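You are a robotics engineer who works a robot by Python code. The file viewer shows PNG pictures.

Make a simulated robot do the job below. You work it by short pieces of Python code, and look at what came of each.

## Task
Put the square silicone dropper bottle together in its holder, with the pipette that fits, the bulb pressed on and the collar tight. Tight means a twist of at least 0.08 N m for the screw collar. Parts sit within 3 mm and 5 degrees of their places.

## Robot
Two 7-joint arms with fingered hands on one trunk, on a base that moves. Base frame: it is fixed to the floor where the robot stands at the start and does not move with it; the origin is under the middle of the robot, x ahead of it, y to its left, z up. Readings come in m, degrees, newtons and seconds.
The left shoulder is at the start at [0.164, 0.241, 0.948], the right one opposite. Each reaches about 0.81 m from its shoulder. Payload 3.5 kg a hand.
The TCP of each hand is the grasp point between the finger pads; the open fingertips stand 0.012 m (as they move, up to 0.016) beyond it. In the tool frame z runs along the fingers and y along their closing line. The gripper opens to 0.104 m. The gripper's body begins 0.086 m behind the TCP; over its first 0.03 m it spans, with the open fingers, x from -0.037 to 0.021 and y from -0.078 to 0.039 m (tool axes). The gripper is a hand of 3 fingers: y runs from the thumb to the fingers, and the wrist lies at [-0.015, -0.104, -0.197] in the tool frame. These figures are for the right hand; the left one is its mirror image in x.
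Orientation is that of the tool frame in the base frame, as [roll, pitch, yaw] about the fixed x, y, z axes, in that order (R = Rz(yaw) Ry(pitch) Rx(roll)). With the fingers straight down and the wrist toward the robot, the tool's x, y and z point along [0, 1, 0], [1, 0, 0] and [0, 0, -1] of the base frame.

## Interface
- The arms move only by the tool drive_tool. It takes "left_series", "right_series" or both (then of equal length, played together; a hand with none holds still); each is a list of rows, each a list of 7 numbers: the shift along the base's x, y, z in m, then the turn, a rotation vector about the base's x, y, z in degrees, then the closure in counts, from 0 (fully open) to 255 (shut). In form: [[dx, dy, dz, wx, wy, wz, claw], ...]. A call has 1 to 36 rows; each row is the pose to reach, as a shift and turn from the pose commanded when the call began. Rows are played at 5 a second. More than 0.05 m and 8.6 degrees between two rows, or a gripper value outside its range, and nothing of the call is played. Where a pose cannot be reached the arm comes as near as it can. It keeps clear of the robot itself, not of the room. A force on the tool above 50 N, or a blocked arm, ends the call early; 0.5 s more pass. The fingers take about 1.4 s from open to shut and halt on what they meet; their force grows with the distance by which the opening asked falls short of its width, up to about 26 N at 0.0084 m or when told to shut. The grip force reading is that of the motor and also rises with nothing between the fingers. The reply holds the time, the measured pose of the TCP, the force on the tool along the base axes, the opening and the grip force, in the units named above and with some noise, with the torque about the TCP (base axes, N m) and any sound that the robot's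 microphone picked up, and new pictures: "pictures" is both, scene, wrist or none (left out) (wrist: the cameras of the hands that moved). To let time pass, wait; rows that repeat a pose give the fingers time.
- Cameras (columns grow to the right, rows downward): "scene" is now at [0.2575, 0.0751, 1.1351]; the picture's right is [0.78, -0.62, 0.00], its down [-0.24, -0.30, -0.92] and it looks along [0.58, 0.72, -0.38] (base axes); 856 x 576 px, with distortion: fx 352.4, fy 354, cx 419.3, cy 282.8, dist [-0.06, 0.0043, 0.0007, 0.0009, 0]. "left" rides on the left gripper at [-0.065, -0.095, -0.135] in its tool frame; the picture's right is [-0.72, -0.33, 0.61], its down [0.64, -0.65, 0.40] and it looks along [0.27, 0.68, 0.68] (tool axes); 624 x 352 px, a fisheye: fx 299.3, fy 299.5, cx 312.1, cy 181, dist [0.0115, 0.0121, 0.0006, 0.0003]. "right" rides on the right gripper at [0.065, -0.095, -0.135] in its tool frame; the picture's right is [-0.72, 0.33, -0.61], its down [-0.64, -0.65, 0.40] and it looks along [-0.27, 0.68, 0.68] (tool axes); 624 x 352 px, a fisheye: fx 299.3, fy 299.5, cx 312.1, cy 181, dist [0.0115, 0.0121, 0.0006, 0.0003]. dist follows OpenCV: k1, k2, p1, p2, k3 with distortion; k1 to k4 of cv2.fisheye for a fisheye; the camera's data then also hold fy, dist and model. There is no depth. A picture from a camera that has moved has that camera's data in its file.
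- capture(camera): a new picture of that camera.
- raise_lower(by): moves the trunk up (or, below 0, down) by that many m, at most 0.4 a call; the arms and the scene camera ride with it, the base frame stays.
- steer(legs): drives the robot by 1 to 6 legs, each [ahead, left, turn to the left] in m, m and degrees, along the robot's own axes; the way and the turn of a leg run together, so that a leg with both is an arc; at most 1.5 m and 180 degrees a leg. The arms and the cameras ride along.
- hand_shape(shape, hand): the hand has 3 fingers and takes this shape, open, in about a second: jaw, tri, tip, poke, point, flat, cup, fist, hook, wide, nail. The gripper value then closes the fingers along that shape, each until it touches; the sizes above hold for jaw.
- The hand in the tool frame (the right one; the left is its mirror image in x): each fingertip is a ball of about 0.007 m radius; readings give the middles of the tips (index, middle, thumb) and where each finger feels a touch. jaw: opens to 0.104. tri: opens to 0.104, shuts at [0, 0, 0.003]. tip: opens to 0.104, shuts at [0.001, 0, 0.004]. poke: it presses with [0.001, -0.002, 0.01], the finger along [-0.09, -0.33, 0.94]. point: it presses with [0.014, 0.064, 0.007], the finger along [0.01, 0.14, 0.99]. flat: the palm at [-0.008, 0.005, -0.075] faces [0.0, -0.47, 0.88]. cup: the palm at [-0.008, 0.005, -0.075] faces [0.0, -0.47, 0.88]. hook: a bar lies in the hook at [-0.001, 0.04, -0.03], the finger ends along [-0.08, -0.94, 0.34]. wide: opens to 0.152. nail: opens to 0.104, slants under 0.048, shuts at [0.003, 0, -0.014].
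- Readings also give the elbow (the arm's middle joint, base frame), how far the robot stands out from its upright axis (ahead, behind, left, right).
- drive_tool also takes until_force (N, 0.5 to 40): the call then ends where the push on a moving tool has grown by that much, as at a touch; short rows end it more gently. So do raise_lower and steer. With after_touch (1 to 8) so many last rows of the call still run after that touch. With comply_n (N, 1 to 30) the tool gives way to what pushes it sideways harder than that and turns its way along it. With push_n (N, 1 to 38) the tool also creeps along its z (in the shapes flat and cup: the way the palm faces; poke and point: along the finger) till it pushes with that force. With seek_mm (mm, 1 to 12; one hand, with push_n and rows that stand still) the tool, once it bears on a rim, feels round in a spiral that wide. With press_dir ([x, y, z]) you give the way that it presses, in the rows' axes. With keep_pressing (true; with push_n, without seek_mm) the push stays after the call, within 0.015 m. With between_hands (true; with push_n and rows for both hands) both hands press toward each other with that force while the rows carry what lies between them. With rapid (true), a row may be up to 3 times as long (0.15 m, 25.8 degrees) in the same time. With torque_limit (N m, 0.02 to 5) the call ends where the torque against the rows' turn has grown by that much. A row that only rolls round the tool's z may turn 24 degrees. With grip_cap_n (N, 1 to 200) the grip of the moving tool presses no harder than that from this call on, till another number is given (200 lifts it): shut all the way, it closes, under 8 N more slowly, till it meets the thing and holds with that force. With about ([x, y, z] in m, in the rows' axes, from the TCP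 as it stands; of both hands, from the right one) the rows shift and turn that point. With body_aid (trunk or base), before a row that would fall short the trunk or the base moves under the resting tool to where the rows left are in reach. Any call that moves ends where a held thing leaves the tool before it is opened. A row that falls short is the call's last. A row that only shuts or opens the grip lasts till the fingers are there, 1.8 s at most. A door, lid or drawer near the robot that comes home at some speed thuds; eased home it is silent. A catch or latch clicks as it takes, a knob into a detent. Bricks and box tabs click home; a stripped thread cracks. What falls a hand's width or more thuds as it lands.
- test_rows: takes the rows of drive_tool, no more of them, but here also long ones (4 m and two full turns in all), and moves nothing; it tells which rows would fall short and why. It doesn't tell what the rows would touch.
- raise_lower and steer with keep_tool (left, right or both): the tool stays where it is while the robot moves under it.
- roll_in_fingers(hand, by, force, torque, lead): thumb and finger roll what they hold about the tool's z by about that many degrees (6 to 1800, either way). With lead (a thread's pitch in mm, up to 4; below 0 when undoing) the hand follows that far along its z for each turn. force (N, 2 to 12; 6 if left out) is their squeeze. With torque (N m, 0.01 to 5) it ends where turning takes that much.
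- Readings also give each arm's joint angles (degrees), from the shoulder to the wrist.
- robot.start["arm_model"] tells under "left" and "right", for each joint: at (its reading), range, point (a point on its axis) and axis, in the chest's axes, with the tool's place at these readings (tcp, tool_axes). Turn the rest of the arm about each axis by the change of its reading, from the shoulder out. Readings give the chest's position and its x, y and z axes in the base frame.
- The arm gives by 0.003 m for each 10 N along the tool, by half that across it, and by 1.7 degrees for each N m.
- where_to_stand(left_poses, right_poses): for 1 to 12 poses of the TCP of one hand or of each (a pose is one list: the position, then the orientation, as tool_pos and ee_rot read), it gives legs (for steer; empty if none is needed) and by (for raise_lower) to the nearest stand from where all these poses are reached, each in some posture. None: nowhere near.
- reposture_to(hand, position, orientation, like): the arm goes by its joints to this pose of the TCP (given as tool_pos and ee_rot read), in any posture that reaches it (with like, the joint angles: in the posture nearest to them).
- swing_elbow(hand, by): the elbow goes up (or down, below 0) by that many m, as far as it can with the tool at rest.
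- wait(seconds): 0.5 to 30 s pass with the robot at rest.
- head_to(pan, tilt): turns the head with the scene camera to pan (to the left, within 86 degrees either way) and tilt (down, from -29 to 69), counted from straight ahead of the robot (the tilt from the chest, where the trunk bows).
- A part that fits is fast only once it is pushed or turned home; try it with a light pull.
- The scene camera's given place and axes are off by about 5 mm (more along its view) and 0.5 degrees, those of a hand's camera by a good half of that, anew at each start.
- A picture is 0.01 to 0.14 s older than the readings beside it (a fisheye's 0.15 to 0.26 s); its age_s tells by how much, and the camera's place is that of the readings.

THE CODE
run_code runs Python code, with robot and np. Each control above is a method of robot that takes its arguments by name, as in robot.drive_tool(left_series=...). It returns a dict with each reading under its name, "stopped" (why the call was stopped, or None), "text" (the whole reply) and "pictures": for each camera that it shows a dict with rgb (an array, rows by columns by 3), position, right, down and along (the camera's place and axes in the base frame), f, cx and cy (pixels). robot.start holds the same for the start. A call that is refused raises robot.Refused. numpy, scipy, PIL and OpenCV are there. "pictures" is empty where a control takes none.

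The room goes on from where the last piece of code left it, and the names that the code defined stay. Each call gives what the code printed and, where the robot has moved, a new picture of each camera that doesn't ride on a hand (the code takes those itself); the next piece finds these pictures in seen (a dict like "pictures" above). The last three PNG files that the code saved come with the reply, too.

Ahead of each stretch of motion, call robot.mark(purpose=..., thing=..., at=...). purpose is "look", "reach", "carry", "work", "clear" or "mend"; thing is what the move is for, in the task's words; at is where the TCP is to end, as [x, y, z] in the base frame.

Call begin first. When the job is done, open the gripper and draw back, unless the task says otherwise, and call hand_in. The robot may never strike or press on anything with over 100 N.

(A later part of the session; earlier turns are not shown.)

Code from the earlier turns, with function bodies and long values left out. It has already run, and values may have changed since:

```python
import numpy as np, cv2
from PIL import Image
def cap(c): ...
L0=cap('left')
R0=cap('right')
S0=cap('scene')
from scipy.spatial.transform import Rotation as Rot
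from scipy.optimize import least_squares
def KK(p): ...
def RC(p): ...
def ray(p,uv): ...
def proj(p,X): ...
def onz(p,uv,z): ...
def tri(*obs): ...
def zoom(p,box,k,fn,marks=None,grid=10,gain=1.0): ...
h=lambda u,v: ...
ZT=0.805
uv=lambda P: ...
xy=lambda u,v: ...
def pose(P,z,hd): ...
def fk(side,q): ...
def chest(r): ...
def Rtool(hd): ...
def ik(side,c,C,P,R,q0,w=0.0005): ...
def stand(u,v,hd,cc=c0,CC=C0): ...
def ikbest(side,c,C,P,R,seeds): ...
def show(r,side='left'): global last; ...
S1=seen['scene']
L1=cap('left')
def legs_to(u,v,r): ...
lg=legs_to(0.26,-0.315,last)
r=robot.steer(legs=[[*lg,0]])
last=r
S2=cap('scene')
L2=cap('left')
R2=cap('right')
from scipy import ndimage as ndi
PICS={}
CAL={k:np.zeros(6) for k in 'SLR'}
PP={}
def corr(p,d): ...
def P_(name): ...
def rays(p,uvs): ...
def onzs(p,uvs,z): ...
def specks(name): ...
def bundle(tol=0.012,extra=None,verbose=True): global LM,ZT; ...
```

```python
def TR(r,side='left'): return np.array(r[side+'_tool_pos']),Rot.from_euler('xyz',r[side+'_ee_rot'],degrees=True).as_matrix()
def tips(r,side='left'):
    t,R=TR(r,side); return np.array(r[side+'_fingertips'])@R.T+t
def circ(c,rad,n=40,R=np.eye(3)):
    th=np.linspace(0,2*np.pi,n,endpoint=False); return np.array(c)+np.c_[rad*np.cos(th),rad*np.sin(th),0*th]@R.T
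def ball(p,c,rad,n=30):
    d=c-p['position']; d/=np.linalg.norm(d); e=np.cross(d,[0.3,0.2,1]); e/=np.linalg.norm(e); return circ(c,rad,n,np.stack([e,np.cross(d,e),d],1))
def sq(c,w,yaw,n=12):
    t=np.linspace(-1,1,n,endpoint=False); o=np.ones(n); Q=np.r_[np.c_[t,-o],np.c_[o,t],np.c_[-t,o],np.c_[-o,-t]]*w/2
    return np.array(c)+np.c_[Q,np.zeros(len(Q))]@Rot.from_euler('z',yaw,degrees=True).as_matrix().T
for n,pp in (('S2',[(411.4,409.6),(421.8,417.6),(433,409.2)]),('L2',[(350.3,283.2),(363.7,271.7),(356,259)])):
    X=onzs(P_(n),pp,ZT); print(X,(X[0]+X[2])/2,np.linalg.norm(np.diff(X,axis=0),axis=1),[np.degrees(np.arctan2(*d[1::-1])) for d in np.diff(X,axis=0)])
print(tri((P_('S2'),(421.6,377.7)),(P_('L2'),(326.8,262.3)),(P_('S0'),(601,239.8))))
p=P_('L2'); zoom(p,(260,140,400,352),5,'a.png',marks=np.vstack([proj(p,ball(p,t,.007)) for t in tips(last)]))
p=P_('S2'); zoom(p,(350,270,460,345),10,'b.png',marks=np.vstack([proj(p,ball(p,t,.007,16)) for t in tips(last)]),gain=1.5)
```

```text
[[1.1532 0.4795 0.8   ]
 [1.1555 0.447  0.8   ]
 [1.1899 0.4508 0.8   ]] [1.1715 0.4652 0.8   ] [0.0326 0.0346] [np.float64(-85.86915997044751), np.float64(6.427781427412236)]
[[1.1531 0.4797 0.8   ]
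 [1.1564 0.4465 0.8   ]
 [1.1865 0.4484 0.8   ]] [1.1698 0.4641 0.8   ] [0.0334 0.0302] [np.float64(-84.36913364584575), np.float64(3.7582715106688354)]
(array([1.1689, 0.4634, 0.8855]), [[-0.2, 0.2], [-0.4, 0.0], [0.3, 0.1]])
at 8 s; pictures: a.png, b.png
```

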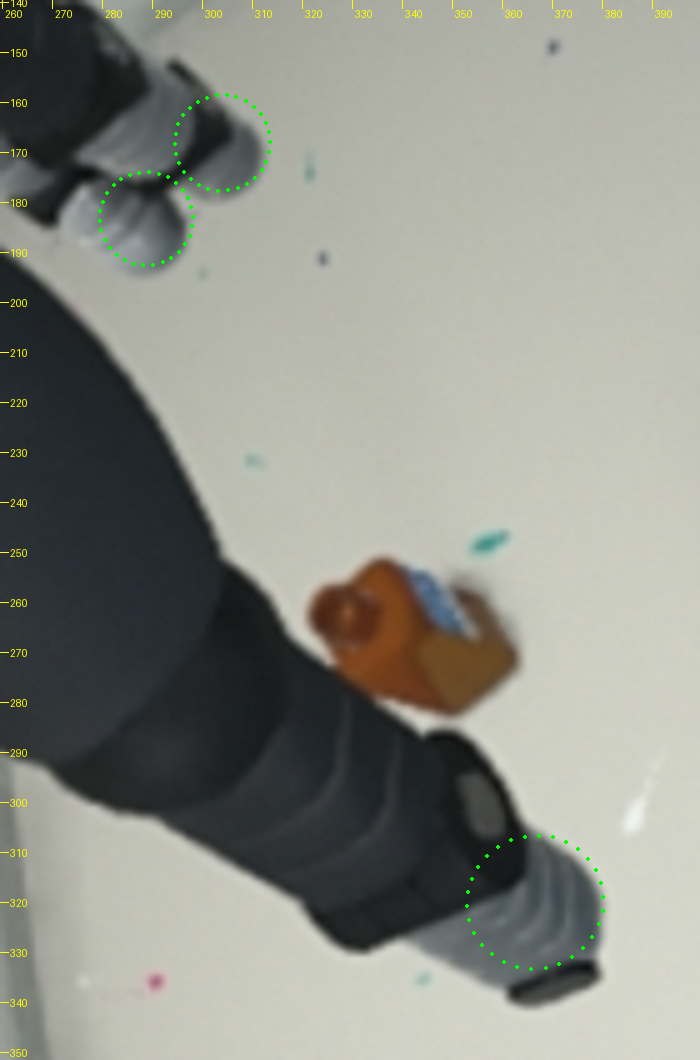

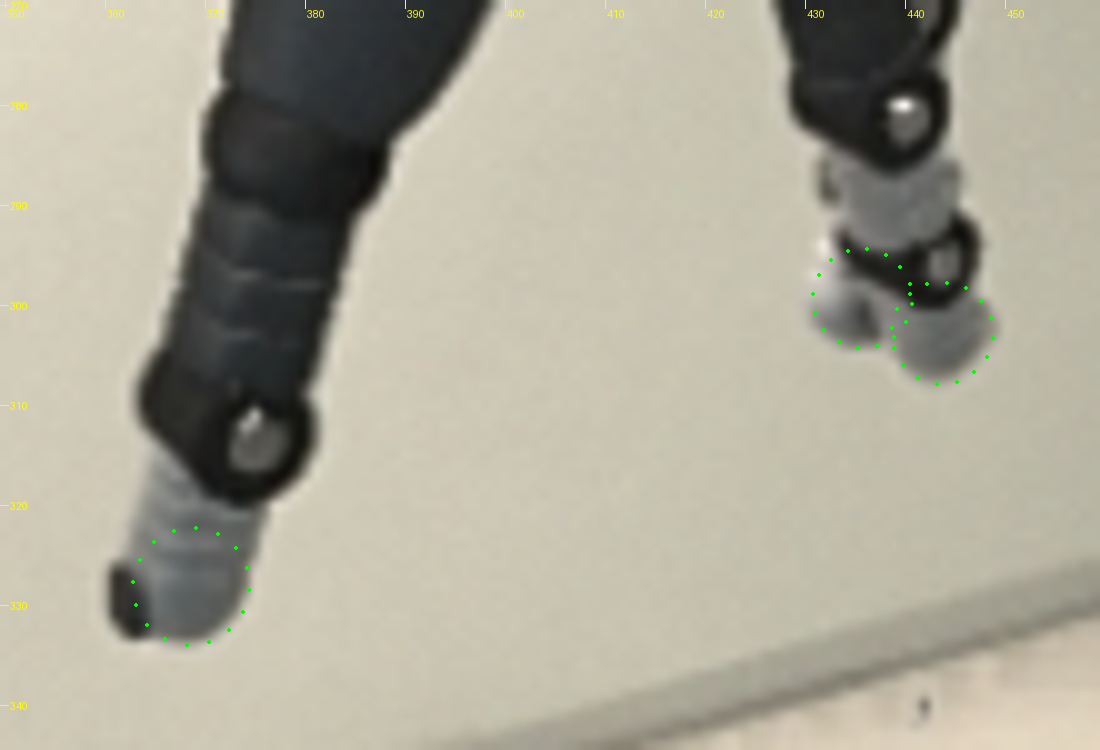

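```python
GRIP=[0.0]
def cnt(w): return float(np.clip(255*(1-w/0.104),0,255))
def path(P,R=None,via=(),w=None,step=0.04,dang=7.5,n=None,r=None,wspan=(0,1),rspan=(0,1)):
    """Bezier from the present pose over control points 'via' to P, eased; R target rotation; w target opening"""
    t0,R0_=TR(r or last); cp=np.array([t0,*via,P],float); s=np.linspace(0,1,400)
    from math import comb
    m=len(cp)-1; B=sum(comb(m,i)*(s**i*(1-s)**(m-i))[:,None]*cp[i] for i in range(m+1))
    L=np.r_[0,np.cumsum(np.linalg.norm(np.diff(B,axis=0),axis=1))]
    rv=np.zeros(3) if R is None else Rot.from_matrix(R@R0_.T).as_rotvec(degrees=True)
    if n is None: n=int(max(2,np.ceil(1.3*L[-1]/step),np.ceil(1.3*np.linalg.norm(rv)/dang/(rspan[1]-rspan[0]))))
    k=np.arange(1,n+1)/n; e=0.45*k+0.55*(3*k**2-2*k**3)
    g0=GRIP[0]; g1=g0 if w is None else cnt(w); rows=[]
    fr=lambda x,sp:np.clip((x-sp[0])/(sp[1]-sp[0]),0,1)
    for x in e:
        p=np.array([np.interp(x*L[-1],L,B[:,j]) for j in range(3)]) if L[-1]>1e-9 else t0
        rows.append([*(p-t0),*(rv*fr(x,rspan)),g0+(g1-g0)*fr(x,wspan)])
    return [[float(v) for v in row] for row in rows]
def go(rows,**kw):
    r=robot.drive_tool(left_series=rows,**kw); GRIP[0]=rows[-1][6]; show(r)
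    for k in r:
        if 'touch' in k or 'sound' in k or 'hear' in k: print('  ',k,r[k])
    return r
def test(rows): print(len(rows),'rows:',robot.test_rows(left_series=rows)['text'].split('\n')[0])
RD={}
def snap(tag,scene=True):
    PICS['L'+tag]=cap('left'); RD[tag]=last
    if scene: PICS['S'+tag]=cap('scene')
    return P_('L'+tag)
RD['2']=last
B0=np.array([1.1695,0.464]); Rb=Rtool(5.0)
Pg=np.r_[B0,0.852]-Rb@np.array([0.002,0,0])
rows=path(Pg+[0,0,0.062],Rb,via=[Pg+[0,0,0.17]],w=0.066); test(rows)
```

```text
10 rows: every row is in reach
at 8 s; pictures: scene
```

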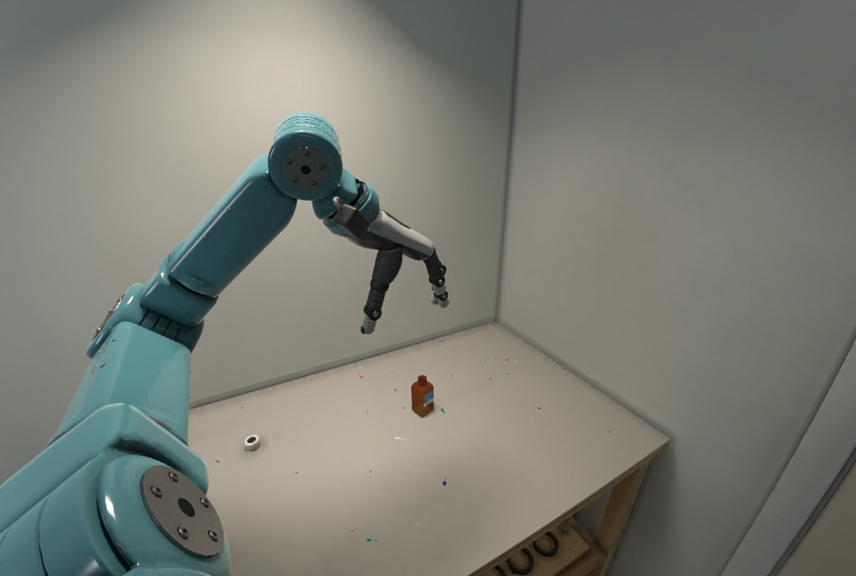

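```python
robot.mark(purpose='reach',thing='bottle',at=Pg.tolist())
go(rows); p=snap('3')
mk=np.vstack([proj(p,sq([*B0,ZT],.0325,5)),proj(p,circ([*B0,0.8855],.0097,20))]+[proj(p,ball(p,t,.007,16)) for t in tips(last)])
zoom(p,(250,140,450,352),5,'a.png',marks=mk)
print(last['left_fingertips'])
```

```text
stopped None | clock 10.1 | tool_pos [1.1683, 0.4612, 0.9118] | ee_rot [179.9, 0.2, 94.8] | force [-0.3, -0.2, 0.1] | ft_torque [0.0, 0.01, 0.01] | gripper_width 0.0657 | finger_force 0.0 | joint angles [26.3, 65.6, 0.7, 89.7, 62.9, -69.9, 4.3] | elbow [0.7913, 0.439, 1.0414]
[[-0.0071, 0.0389, 0.0039], [0.0108, 0.0397, 0.0038], [0.0002, -0.04, 0.0021]]
at 10 s; pictures: scene, a.png
```

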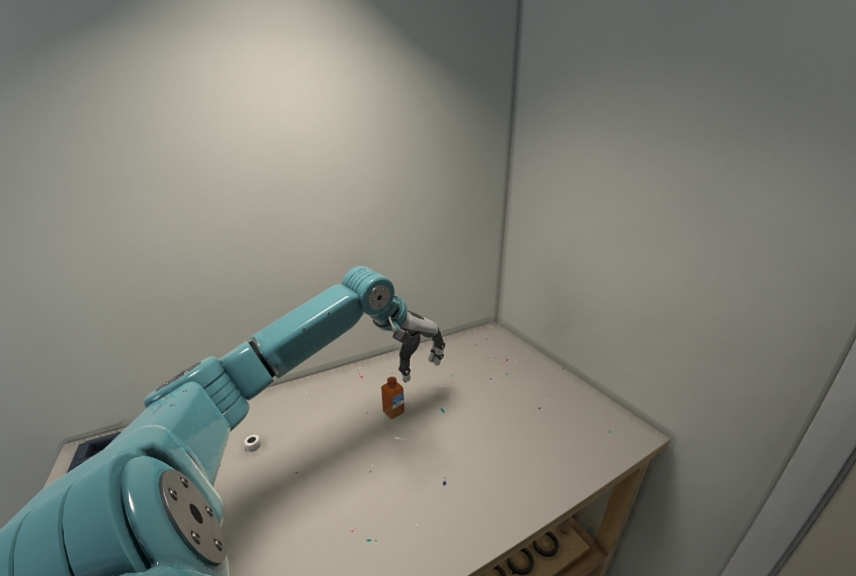

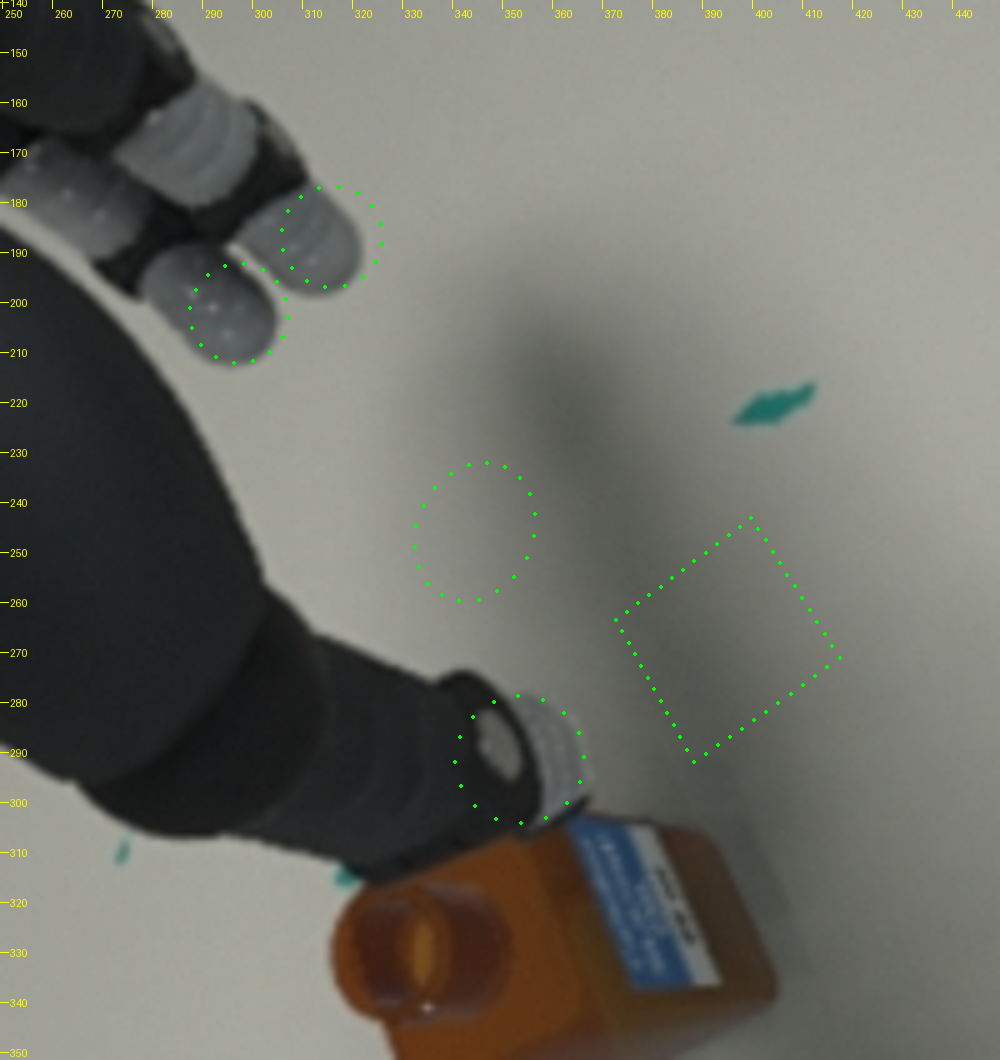

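```python
print(last['text'])
Sx=cap('scene'); Lx=cap('left')
zoom(Sx,(372,360,432,424),14,'a.png',gain=1.3)
zoom(Lx,(300,280,430,352),10,'b.png',gain=1.6)
Image.fromarray(Lx['rgb']).resize((1248,704),Image.LANCZOS).save('l.png')
print(np.abs(Lx['rgb'][280:,300:430].astype(float)-PICS['L3']['rgb'][280:,300:430]).mean())
```

```text
clock: 10.1
left_tool_pos: [1.1683, 0.4612, 0.9118]
left_ee_rot: [179.9, 0.2, 94.8]
left_force: [-0.3, -0.2, 0.1]
left_ft_torque: [0.0, 0.01, 0.01]
left_gripper_width: 0.0657
left_finger_force: 0.0
left_shape: jaw
left_fingertips: [[-0.0071, 0.0389, 0.0039], [0.0108, 0.0397, 0.0038], [0.0002, -0.04, 0.0021]]
left_joint angles: [26.3, 65.6, 0.7, 89.7, 62.9, -69.9, 4.3]
left_elbow: [0.7913, 0.439, 1.0414]
right_tool_pos: [1.119, -0.0431, 1.2804]
right_ee_rot: [179.8, 0.0, 90.0]
right_force: [-0.7, -1.0, -0.3]
right_ft_torque: [0.01, 0.04, -0.01]
right_gripper_width: 0.1037
right_finger_force: 0.1
right_shape: jaw
right_fingertips: [[0.006, 0.0584, 0.0033], [-0.0107, 0.0594, 0.0044], [-0.0001, -0.0593, 0.0023]]
right_joint angles: [139.1, 2.2, -75.2, 71.6, -92.8, 104.8, -110.7]
right_elbow: [0.9582, -0.2988, 1.3493]
left joints allow a turn about the tool's z of: [70.0, -150.0]
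trunk travel left (down, up): [-0.249, 0.505]
robot x, y, heading: [0.6463, -0.0771, 0.1]
stands out: [0.589, 0.24, 0.602, 0.301]
chest position: [0.7094, -0.0749, 1.1551]
chest axes: [[0.9851, 0.0, -0.1721], [0.0, 1.0, 0.0], [0.1721, 0.0, 0.9851]]
head pan, tilt: [51.4, 22.4]
0.8126780626780626
at 10 s; pictures: a.png, b.png, l.png
```

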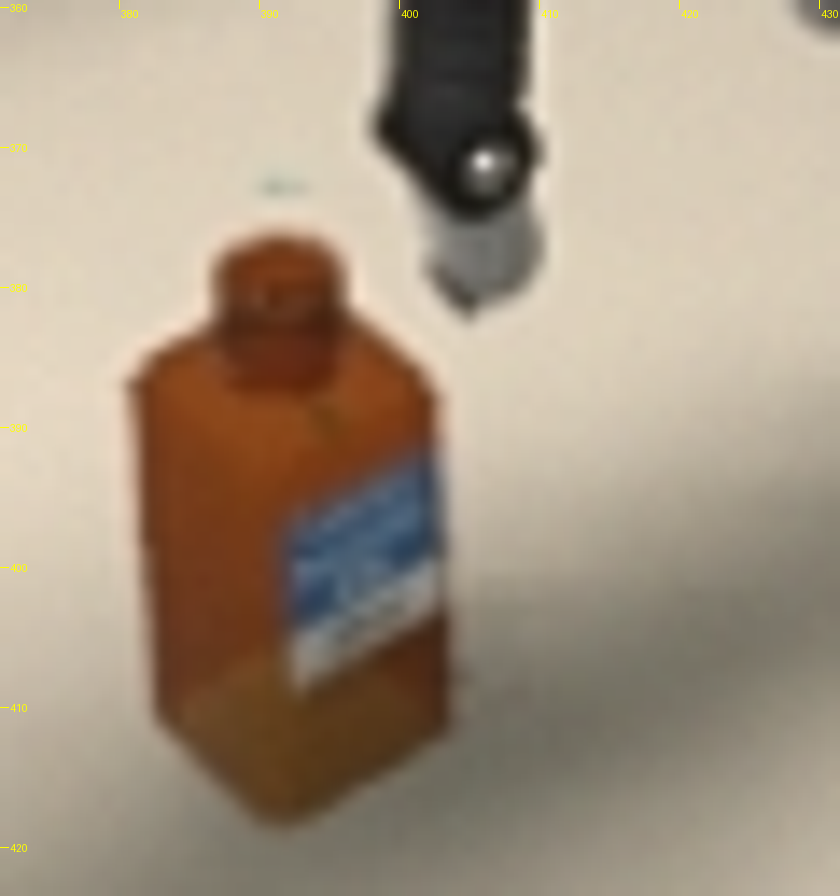

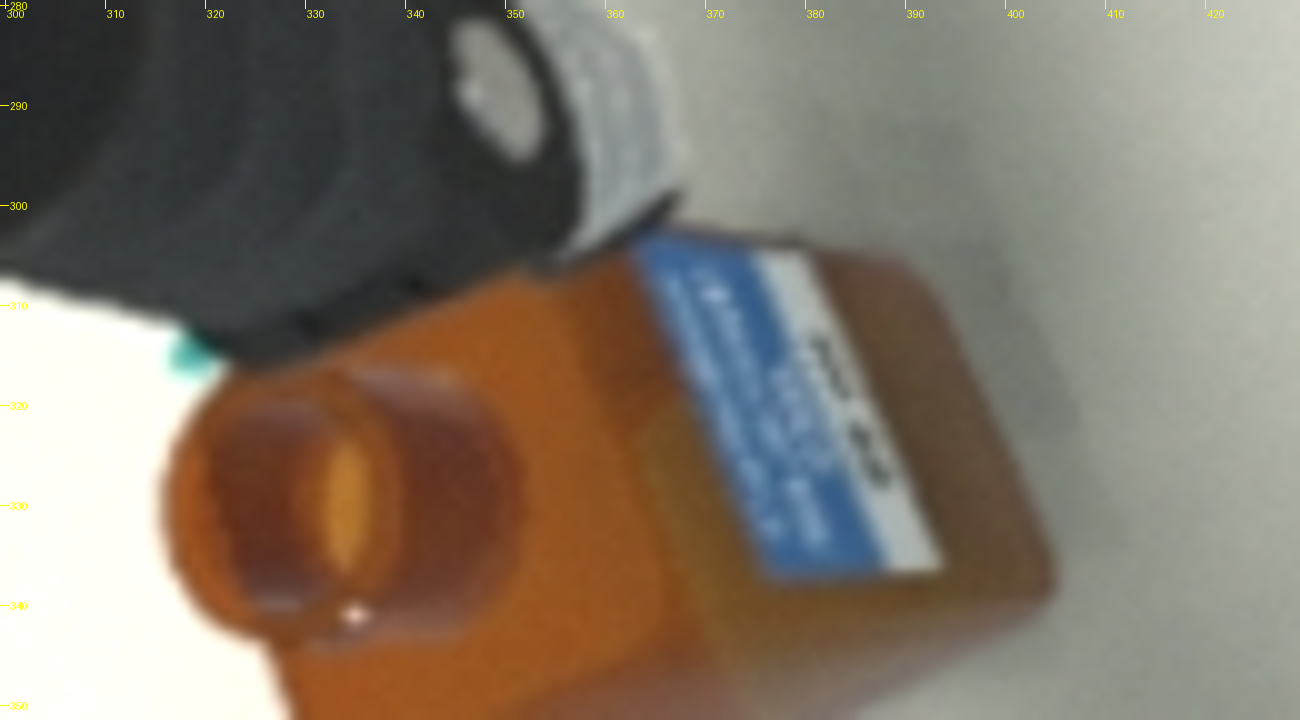

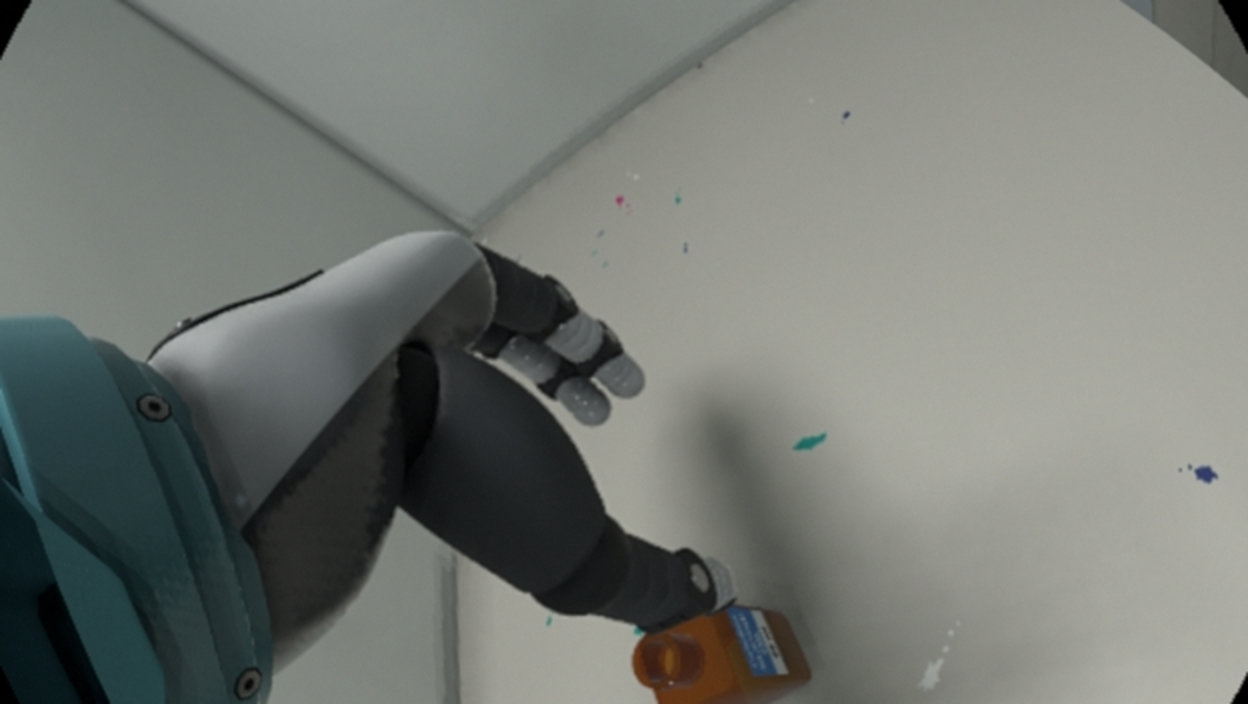

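```python
# fingertip sightings as extra constraints (picture, reading, tip index, pixel of ball centre)
TIPOBS=[('L2','2',0,(302.8,169.0)),('L2','2',1,(288.0,184.6)),('L3','3',0,(312.8,189.0)),('L3','3',1,(295.6,202.6)),
        ('S2','2',0,(443.3,302.8)),('S2','2',2,(368.4,327.8))]
def extra(cal,z,pp):
    return np.concatenate([(proj(corr(PICS[n],cal[n[0]]+pp[n]),tips(RD[k])[i])-np.array(px))/(1.0 if n[0]=='L' else 0.7) for n,k,i,px in TIPOBS])
bundle(0.008,extra)
for n,pp in (('S3',[(382.3,410.8),(391.4,419.0),(403.8,411.8)]),('L3',[(406.6,338.6),(391.3,305.7)])):
    X=onzs(P_(n),pp,ZT); print(X,np.linalg.norm(np.diff(X,axis=0),axis=1),[np.degrees(np.arctan2(*d[1::-1])) for d in np.diff(X,axis=0)])
X,e=tri((P_('S3'),(391.4,379.2)),(P_('L3'),(327.4,329.8))); print(X,e, onz(P_('L3'),(327.4,329.8),ZT+0.0855))
```

```text
landmarks 18 {'S0': 11, 'L0': 7, 'R0': 4, 'S1': 13, 'L1': 5, 'S2': 14, 'L2': 9, 'R2': 6, 'L3': 5, 'S3': 11} med res 0.06 ZT 0.8006 +- 0.0010
S [-1.1  1.8  4. ] [-0.1   0.11  0.64] sd [0.8 0.9 1.5]
L [-0.4 -0.3 -5.1] [-0.05 -0.1   0.33] sd [0.6 0.5 1.4]
R [2.5 1.  1. ] [ 0.08  0.08 -0.11] sd [1.7 1.5 1.6]
[[1.1022 0.5139 0.8006]
 [1.1037 0.4818 0.8006]
 [1.1363 0.4823 0.8006]] [0.0322 0.0326] [np.float64(-87.44779259949803), np.float64(0.9063595699840142)]
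[[1.1056 0.4783 0.8006]
 [1.1385 0.4794 0.8006]] [0.0329] [np.float64(1.8637609052992694)]
[1.1212 0.498  0.8837] [[0.8, 0.2], [-1.1, 2.2]] [1.1216 0.4951 0.8861]
at 10 s; pictures: none, as the robot has not moved
```

```python
print({k:(v*1000).round(1) for k,v in PP.items() if k in('L3','S3')})
print(PICS['L3']['position'],Lx['position'],PICS['L3']['along'],Lx['along'])
def bottle_marks(p,c,yaw,z0): return np.vstack([proj(p,sq([*c,z0],.0325,yaw,8)),proj(p,sq([*c,z0+.062],.0325,yaw,8)),proj(p,circ([*c,z0+0.0855],.0097,20))])
B1=np.array([1.1215,0.4952])
p=P_('L3'); zoom(p,(300,280,430,352),10,'a.png',marks=bottle_marks(p,B1,1.8,ZT),gain=1.6)
p=P_('S3'); zoom(p,(372,360,432,424),14,'b.png',marks=bottle_marks(p,B1,1.8,ZT),gain=1.3)
p=P_('S2'); zoom(p,(400,368,452,424),14,'c.png',marks=bottle_marks(p,B0,5,ZT),gain=1.3)
```

```text
{'L3': array([ 0.1,  0.1, -0. ,  0.2,  0.2,  0.3]), 'S3': array([-0. , -0. ,  0.1,  0.1, -0.1, -0.2])}
[1.0779 0.3898 1.048 ] [1.0779 0.3898 1.048 ] [ 0.6582  0.3229 -0.6801] [ 0.6582  0.3229 -0.6801]
at 10 s; pictures: a.png, b.png, c.png
```

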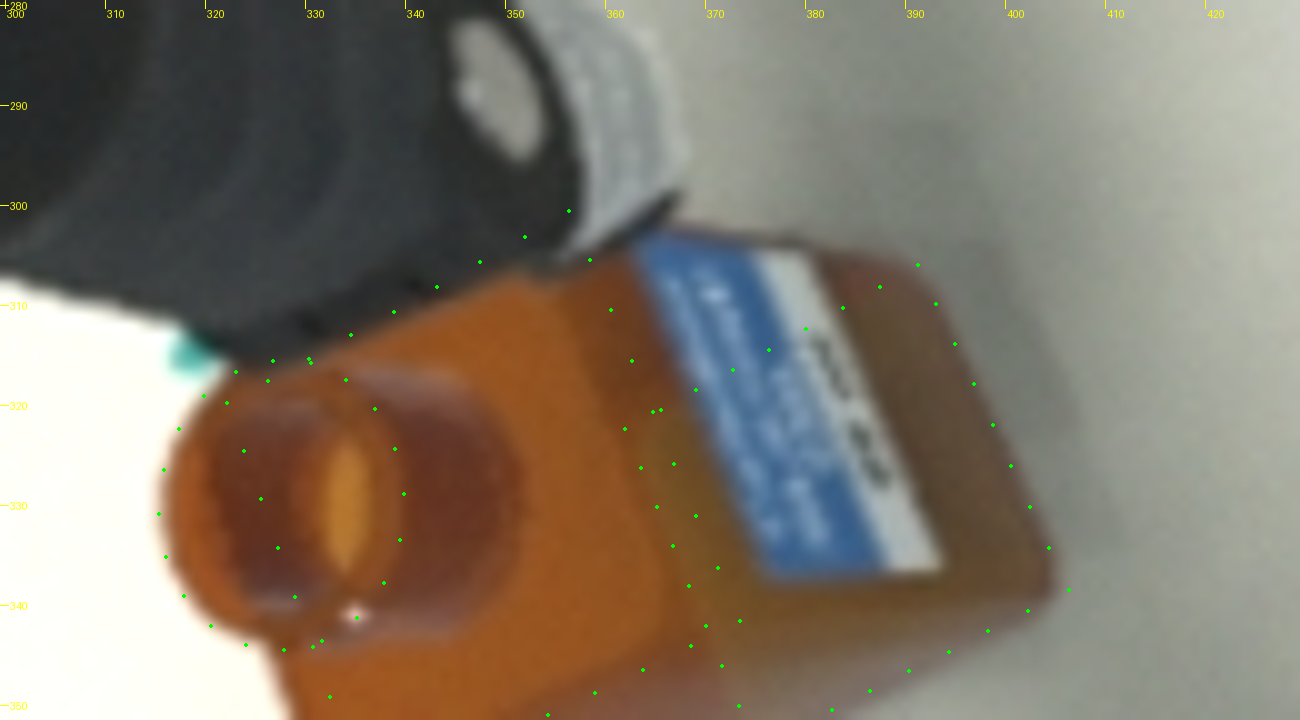

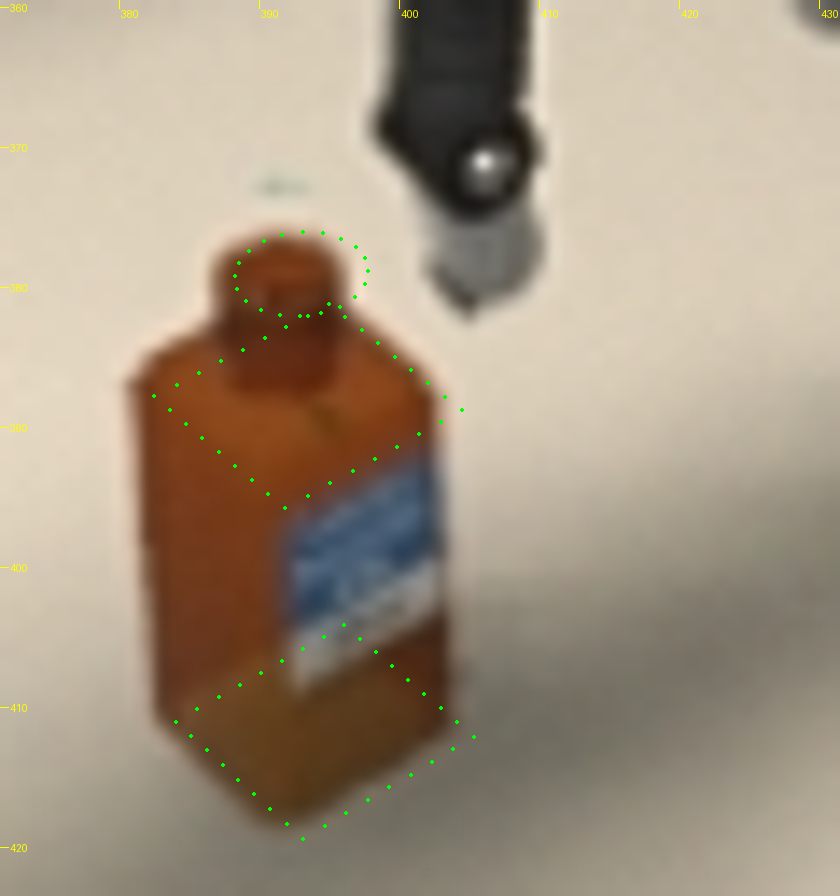

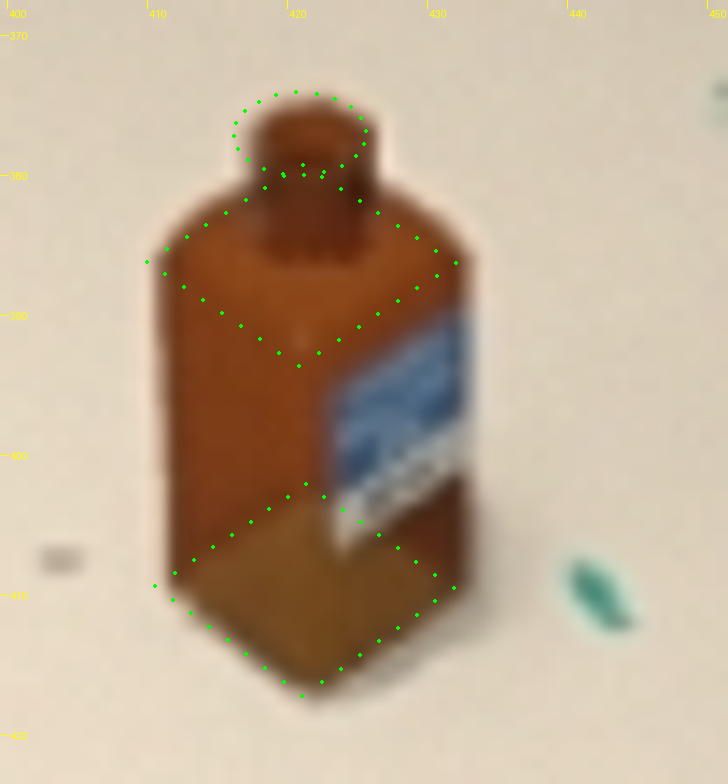

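```python
r=robot.wait(seconds=0.5); show(r)
snap('3'); bundle(0.008,extra)
p=P_('L3'); zoom(p,(300,280,430,352),10,'a.png',marks=bottle_marks(p,B1,1.8,ZT),gain=1.6)
p=P_('S3'); zoom(p,(372,360,432,424),14,'b.png',marks=bottle_marks(p,B1,1.8,ZT),gain=1.3)
```

```text
stopped None | clock 10.7 | tool_pos [1.1684, 0.4611, 0.912] | ee_rot [179.9, 0.2, 94.8] | force [-1.0, -0.2, 0.0] | ft_torque [0.03, -0.01, -0.01] | gripper_width 0.0677 | finger_force 0.1 | joint angles [26.3, 65.6, 0.7, 89.8, 62.9, -69.9, 4.4] | elbow [0.7913, 0.439, 1.0414]
landmarks 18 {'S0': 11, 'L0': 7, 'R0': 4, 'S1': 13, 'L1': 5, 'S2': 14, 'L2': 9, 'R2': 6, 'L3': 5, 'S3': 11} med res 0.06 ZT 0.8003 +- 0.0010
S [-1.1  1.9  4.8] [-0.1   0.1   0.64] sd [0.8 0.9 1.5]
L [-0.8 -0.4 -4.6] [-0.07 -0.12  0.35] sd [0.6 0.5 1.4]
R [2.2 0.7 1.5] [ 0.09  0.06 -0.09] sd [1.7 1.5 1.6]
at 11 s; pictures: scene, a.png, b.png
```

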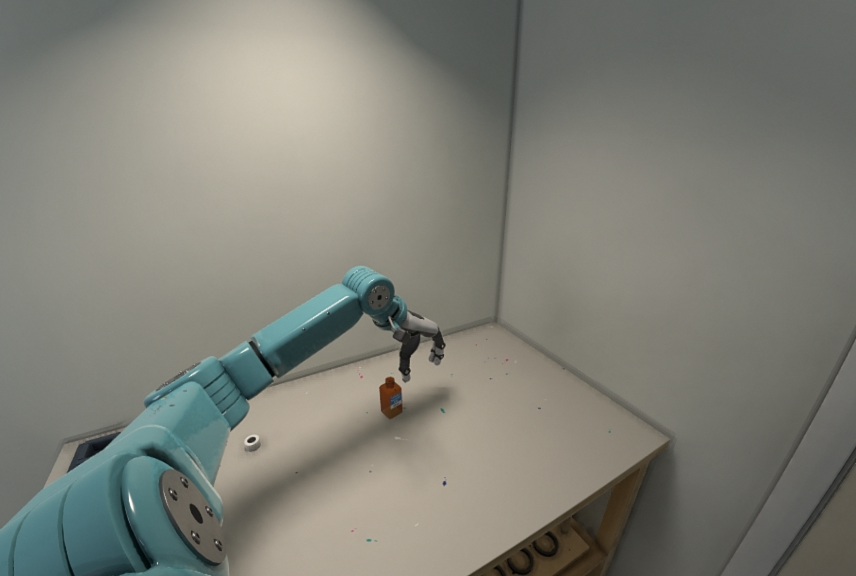

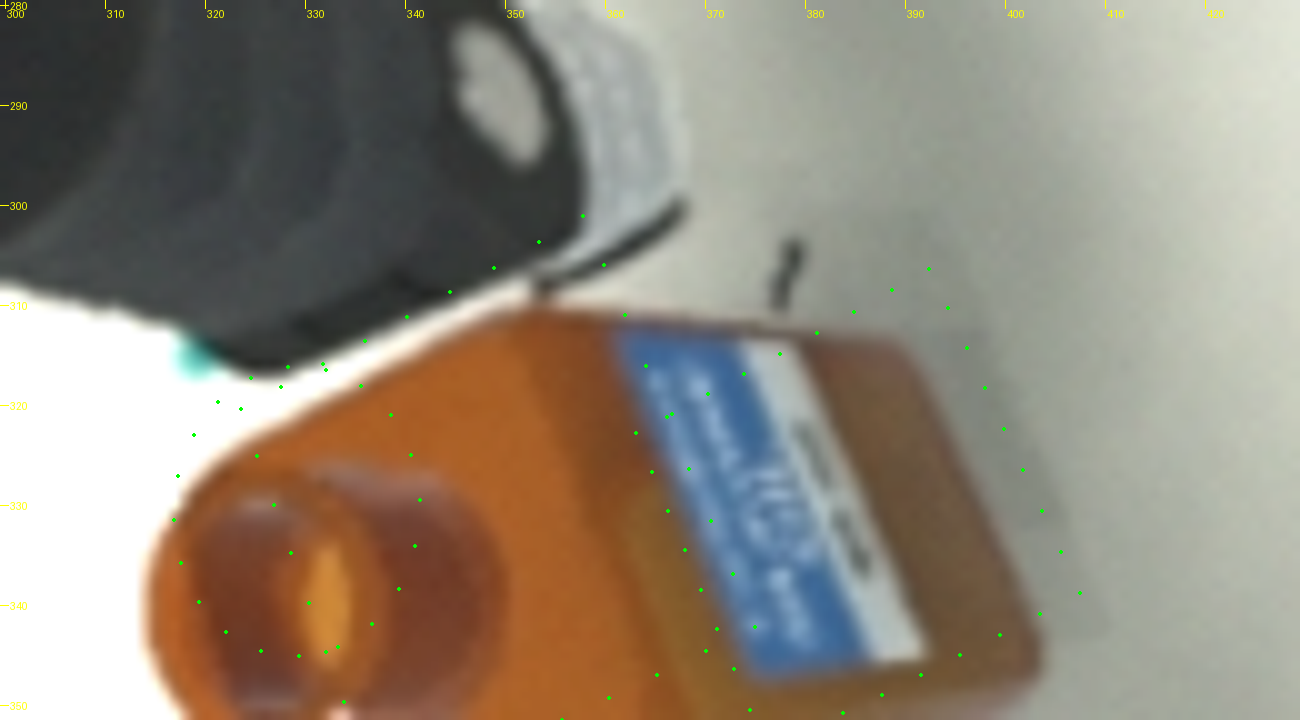

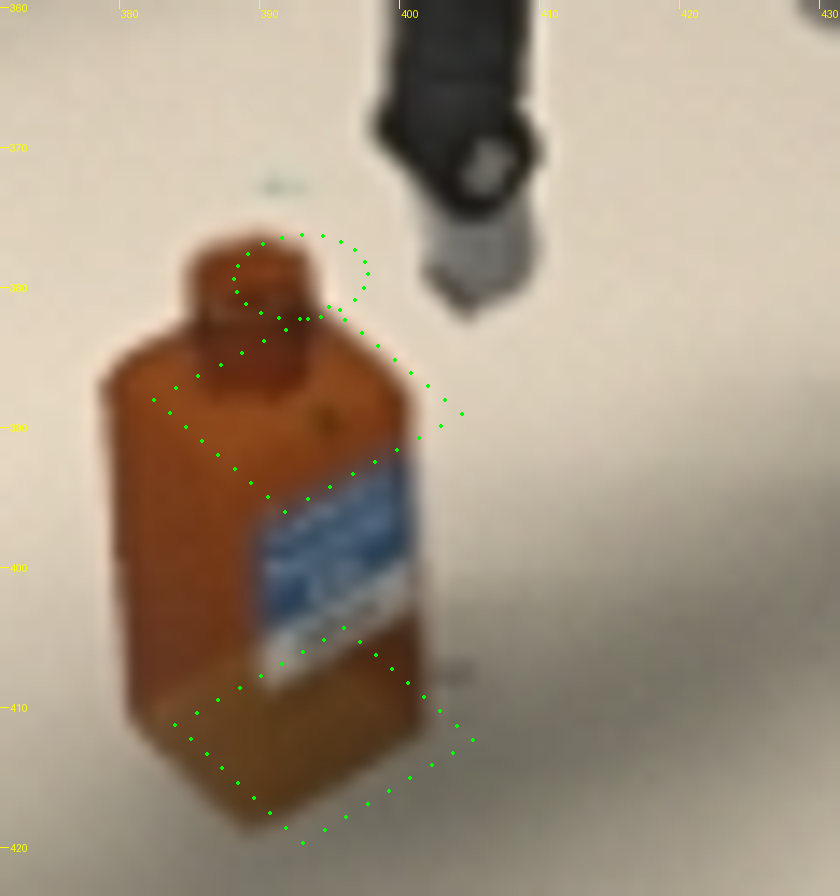

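```python
for n,pp in (('S3',[(380.2,411.0),(389.2,419.4),(401.8,412.0)]),('L3',[(405.2,347.8),(390.2,313.8)])):
    X=onzs(P_(n),pp,ZT); print(X,np.linalg.norm(np.diff(X,axis=0),axis=1),[np.degrees(np.arctan2(*d[1::-1])) for d in np.diff(X,axis=0)])
X,e=tri((P_('S3'),(389.5,379.2)),(P_('L3'),(325.6,339.7))); print(X,e)
B1=np.array([1.1160,0.4990])
p=P_('L3'); zoom(p,(300,280,430,352),10,'a.png',marks=bottle_marks(p,B1,1.5,ZT),gain=1.6)
p=P_('S3'); zoom(p,(372,360,432,424),14,'b.png',marks=bottle_marks(p,B1,1.5,ZT),gain=1.3)
```

```text
[[1.0988 0.5168 0.8003]
 [1.0999 0.4843 0.8003]
 [1.1331 0.4851 0.8003]] [0.0325 0.0332] [np.float64(-88.12261497007806), np.float64(1.3542655080503987)]
[[1.0995 0.4835 0.8003]
 [1.1331 0.4841 0.8003]] [0.0336] [np.float64(1.122125567955555)]
[1.1168 0.5005 0.885 ] [[0.1, 0.0], [-0.2, 0.4]]
at 11 s; pictures: a.png, b.png
```

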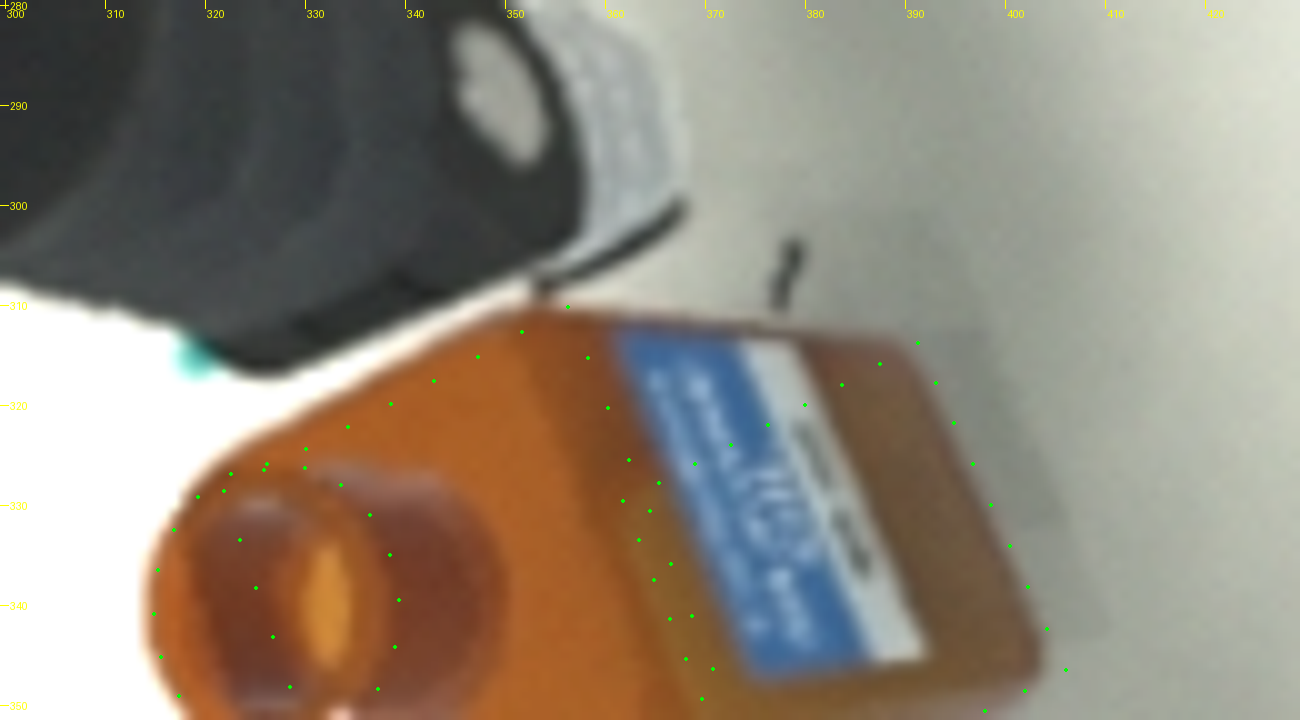

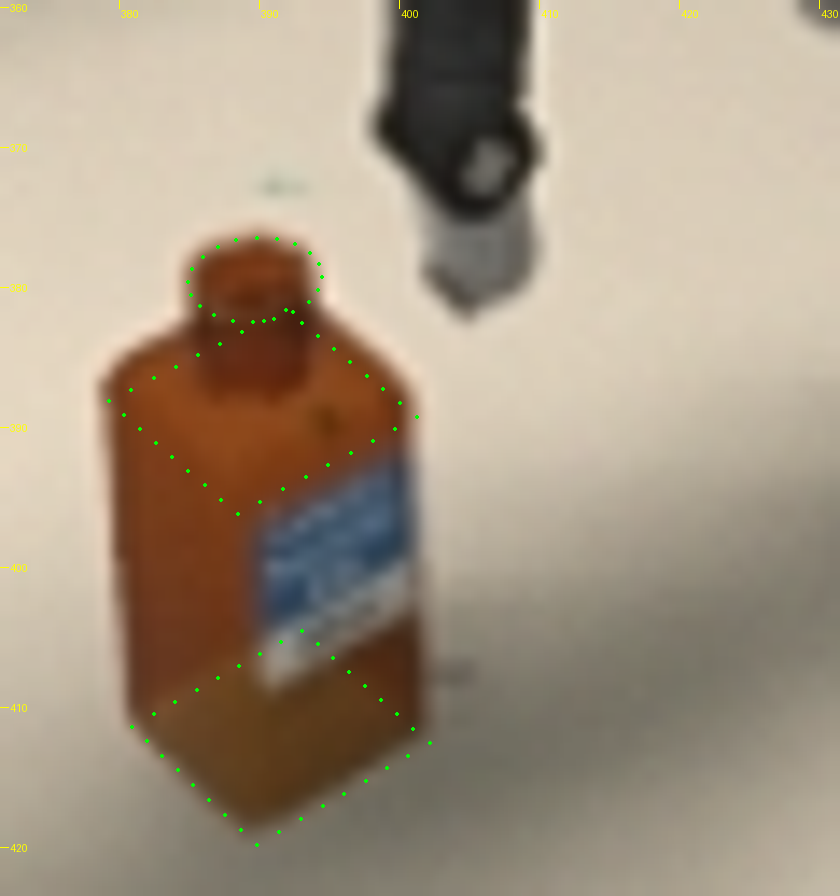

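```python
B1=np.array([1.1165,0.5003]); Rb=Rtool(1.3)
Pg=np.r_[B1,0.853]-Rb@np.array([0.002,0,0])
robot.mark(purpose='reach',thing='bottle',at=Pg.tolist())
top=np.r_[Pg[:2],0.914]
rows=path(Pg,Rb,via=[top,top,top],n=8,rspan=(0,0.5)); print(np.array(rows)[:,:3])
go(rows); p=snap('4')
zoom(p,(250,140,450,352),5,'a.png',marks=bottle_marks(p,B1,1.3,ZT),gain=1.3)
```

```text
[[-0.0077  0.0055  0.0003]
 [-0.0191  0.0137  0.0007]
 [-0.0329  0.0236  0.0011]
 [-0.0478  0.0343 -0.0012]
 [-0.0517  0.0371 -0.0184]
 [-0.0518  0.0372 -0.0355]
 [-0.0519  0.0372 -0.0495]
 [-0.0519  0.0372 -0.059 ]]
stopped None | clock 12.7 | tool_pos [1.1163, 0.4987, 0.8537] | ee_rot [179.9, -0.1, 91.6] | force [-0.8, 0.6, -0.4] | ft_torque [0.0, 0.0, 0.03] | gripper_width 0.0677 | finger_force 0.0 | joint angles [4.1, 62.5, 18.5, 88.1, 67.7, -63.0, -9.7] | elbow [0.7392, 0.436, 1.0194]
at 13 s; pictures: scene, a.png
```

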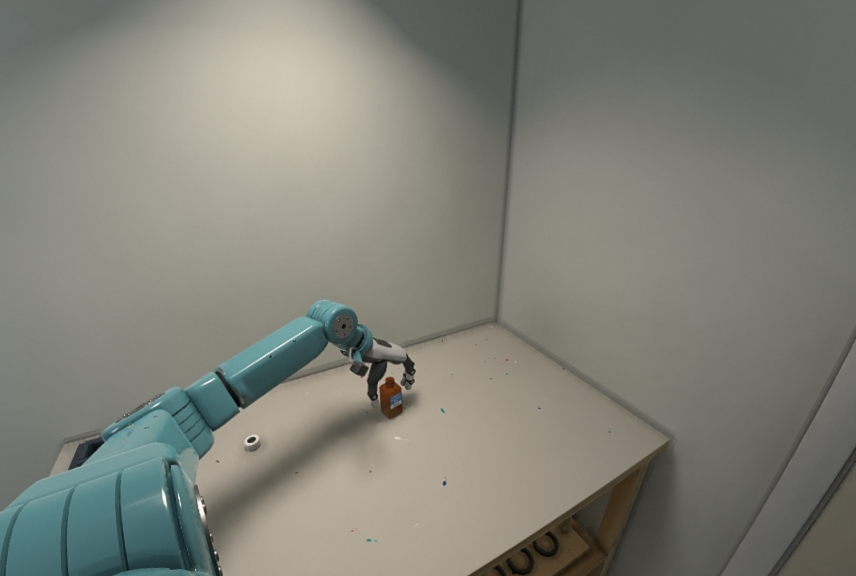

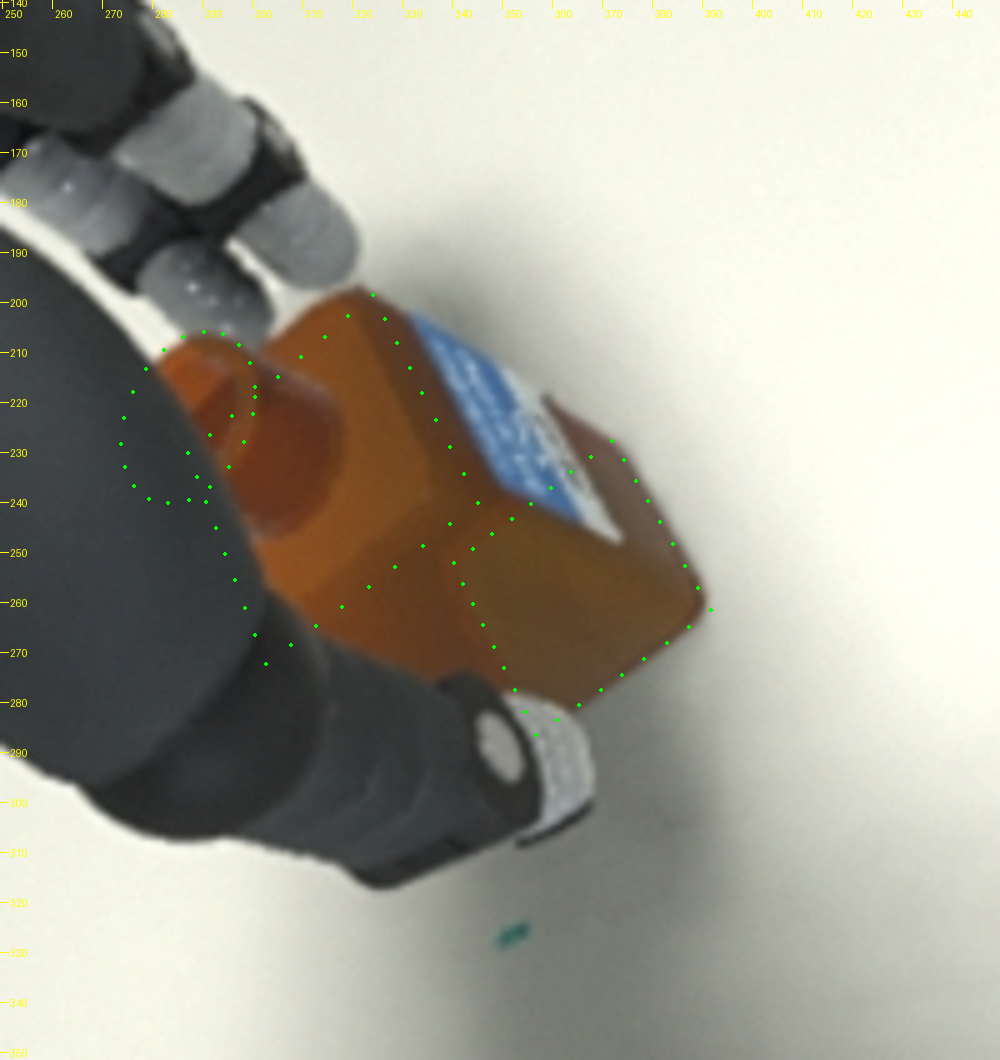

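```python
robot.mark(purpose='reach',thing='bottle',at=Pg.tolist())
r=go([[0,0,0,0,0,0,255]],grip_cap_n=12); print(r['text'])
p=snap('5')
zoom(p,(250,140,450,352),5,'a.png',marks=bottle_marks(p,B1,1.3,ZT),gain=1.3)
```

```text
stopped None | clock 14.9 | tool_pos [1.1162, 0.4988, 0.8536] | ee_rot [179.9, -0.2, 91.6] | force [-0.4, -0.5, 0.4] | ft_torque [-0.03, -0.01, 0.0] | gripper_width 0.0291 | finger_force 11.4 | joint angles [4.0, 62.5, 18.5, 88.1, 67.7, -63.0, -9.7] | elbow [0.7392, 0.436, 1.0194]
   left_touch [[-0.0059, 0.0151, 0.0038], [0.011, 0.0157, 0.0037], [-0.0004, -0.0197, 0.0033]]
clock: 14.9
left_tool_pos: [1.1162, 0.4988, 0.8536]
left_ee_rot: [179.9, -0.2, 91.6]
left_force: [-0.4, -0.5, 0.4]
left_mean force: [0.03, -0.09, -0.01]
left_ft_torque: [-0.03, -0.01, 0.0]
left_gripper_width: 0.0291
left_finger_force: 11.4
left_shape: jaw
left_fingertips: [[-0.0067, 0.0202, 0.0038], [0.0108, 0.0205, 0.0038], [0.0, -0.0256, 0.0027]]
left_touch: [[-0.0059, 0.0151, 0.0038], [0.011, 0.0157, 0.0037], [-0.0004, -0.0197, 0.0033]]
left_joint angles: [4.0, 62.5, 18.5, 88.1, 67.7, -63.0, -9.7]
left_elbow: [0.7392, 0.436, 1.0194]
right_tool_pos: [1.1191, -0.0431, 1.2803]
right_ee_rot: [179.8, 0.1, 90.0]
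right_force: [-0.2, 0.2, 0.3]
right_mean force: [0.05, -0.09, -0.01]
right_ft_torque: [-0.04, 0.0, 0.02]
right_gripper_width: 0.1037
right_finger_force: 0.1
right_shape: jaw
right_fingertips: [[0.006, 0.0584, 0.0033], [-0.0107, 0.0594, 0.0044], [-0.0001, -0.0593, 0.0023]]
right_joint angles: [139.1, 2.2, -75.2, 71.6, -92.8, 104.8, -110.7]
right_elbow: [0.9582, -0.2988, 1.3493]
left joints allow a turn about the tool's z of: [70.0, -170.0]
trunk travel left (down, up): [-0.249, 0.505]
robot x, y, heading: [0.6463, -0.0771, 0.1]
stands out: [0.548, 0.24, 0.629, 0.3]
chest position: [0.7095, -0.0749, 1.1551]
chest axes: [[0.9851, 0.0, -0.1722], [0.0, 1.0, 0.0], [0.1722, 0.0, 0.9851]]
head pan, tilt: [51.4, 22.4]
at 15 s; pictures: scene, a.png
```

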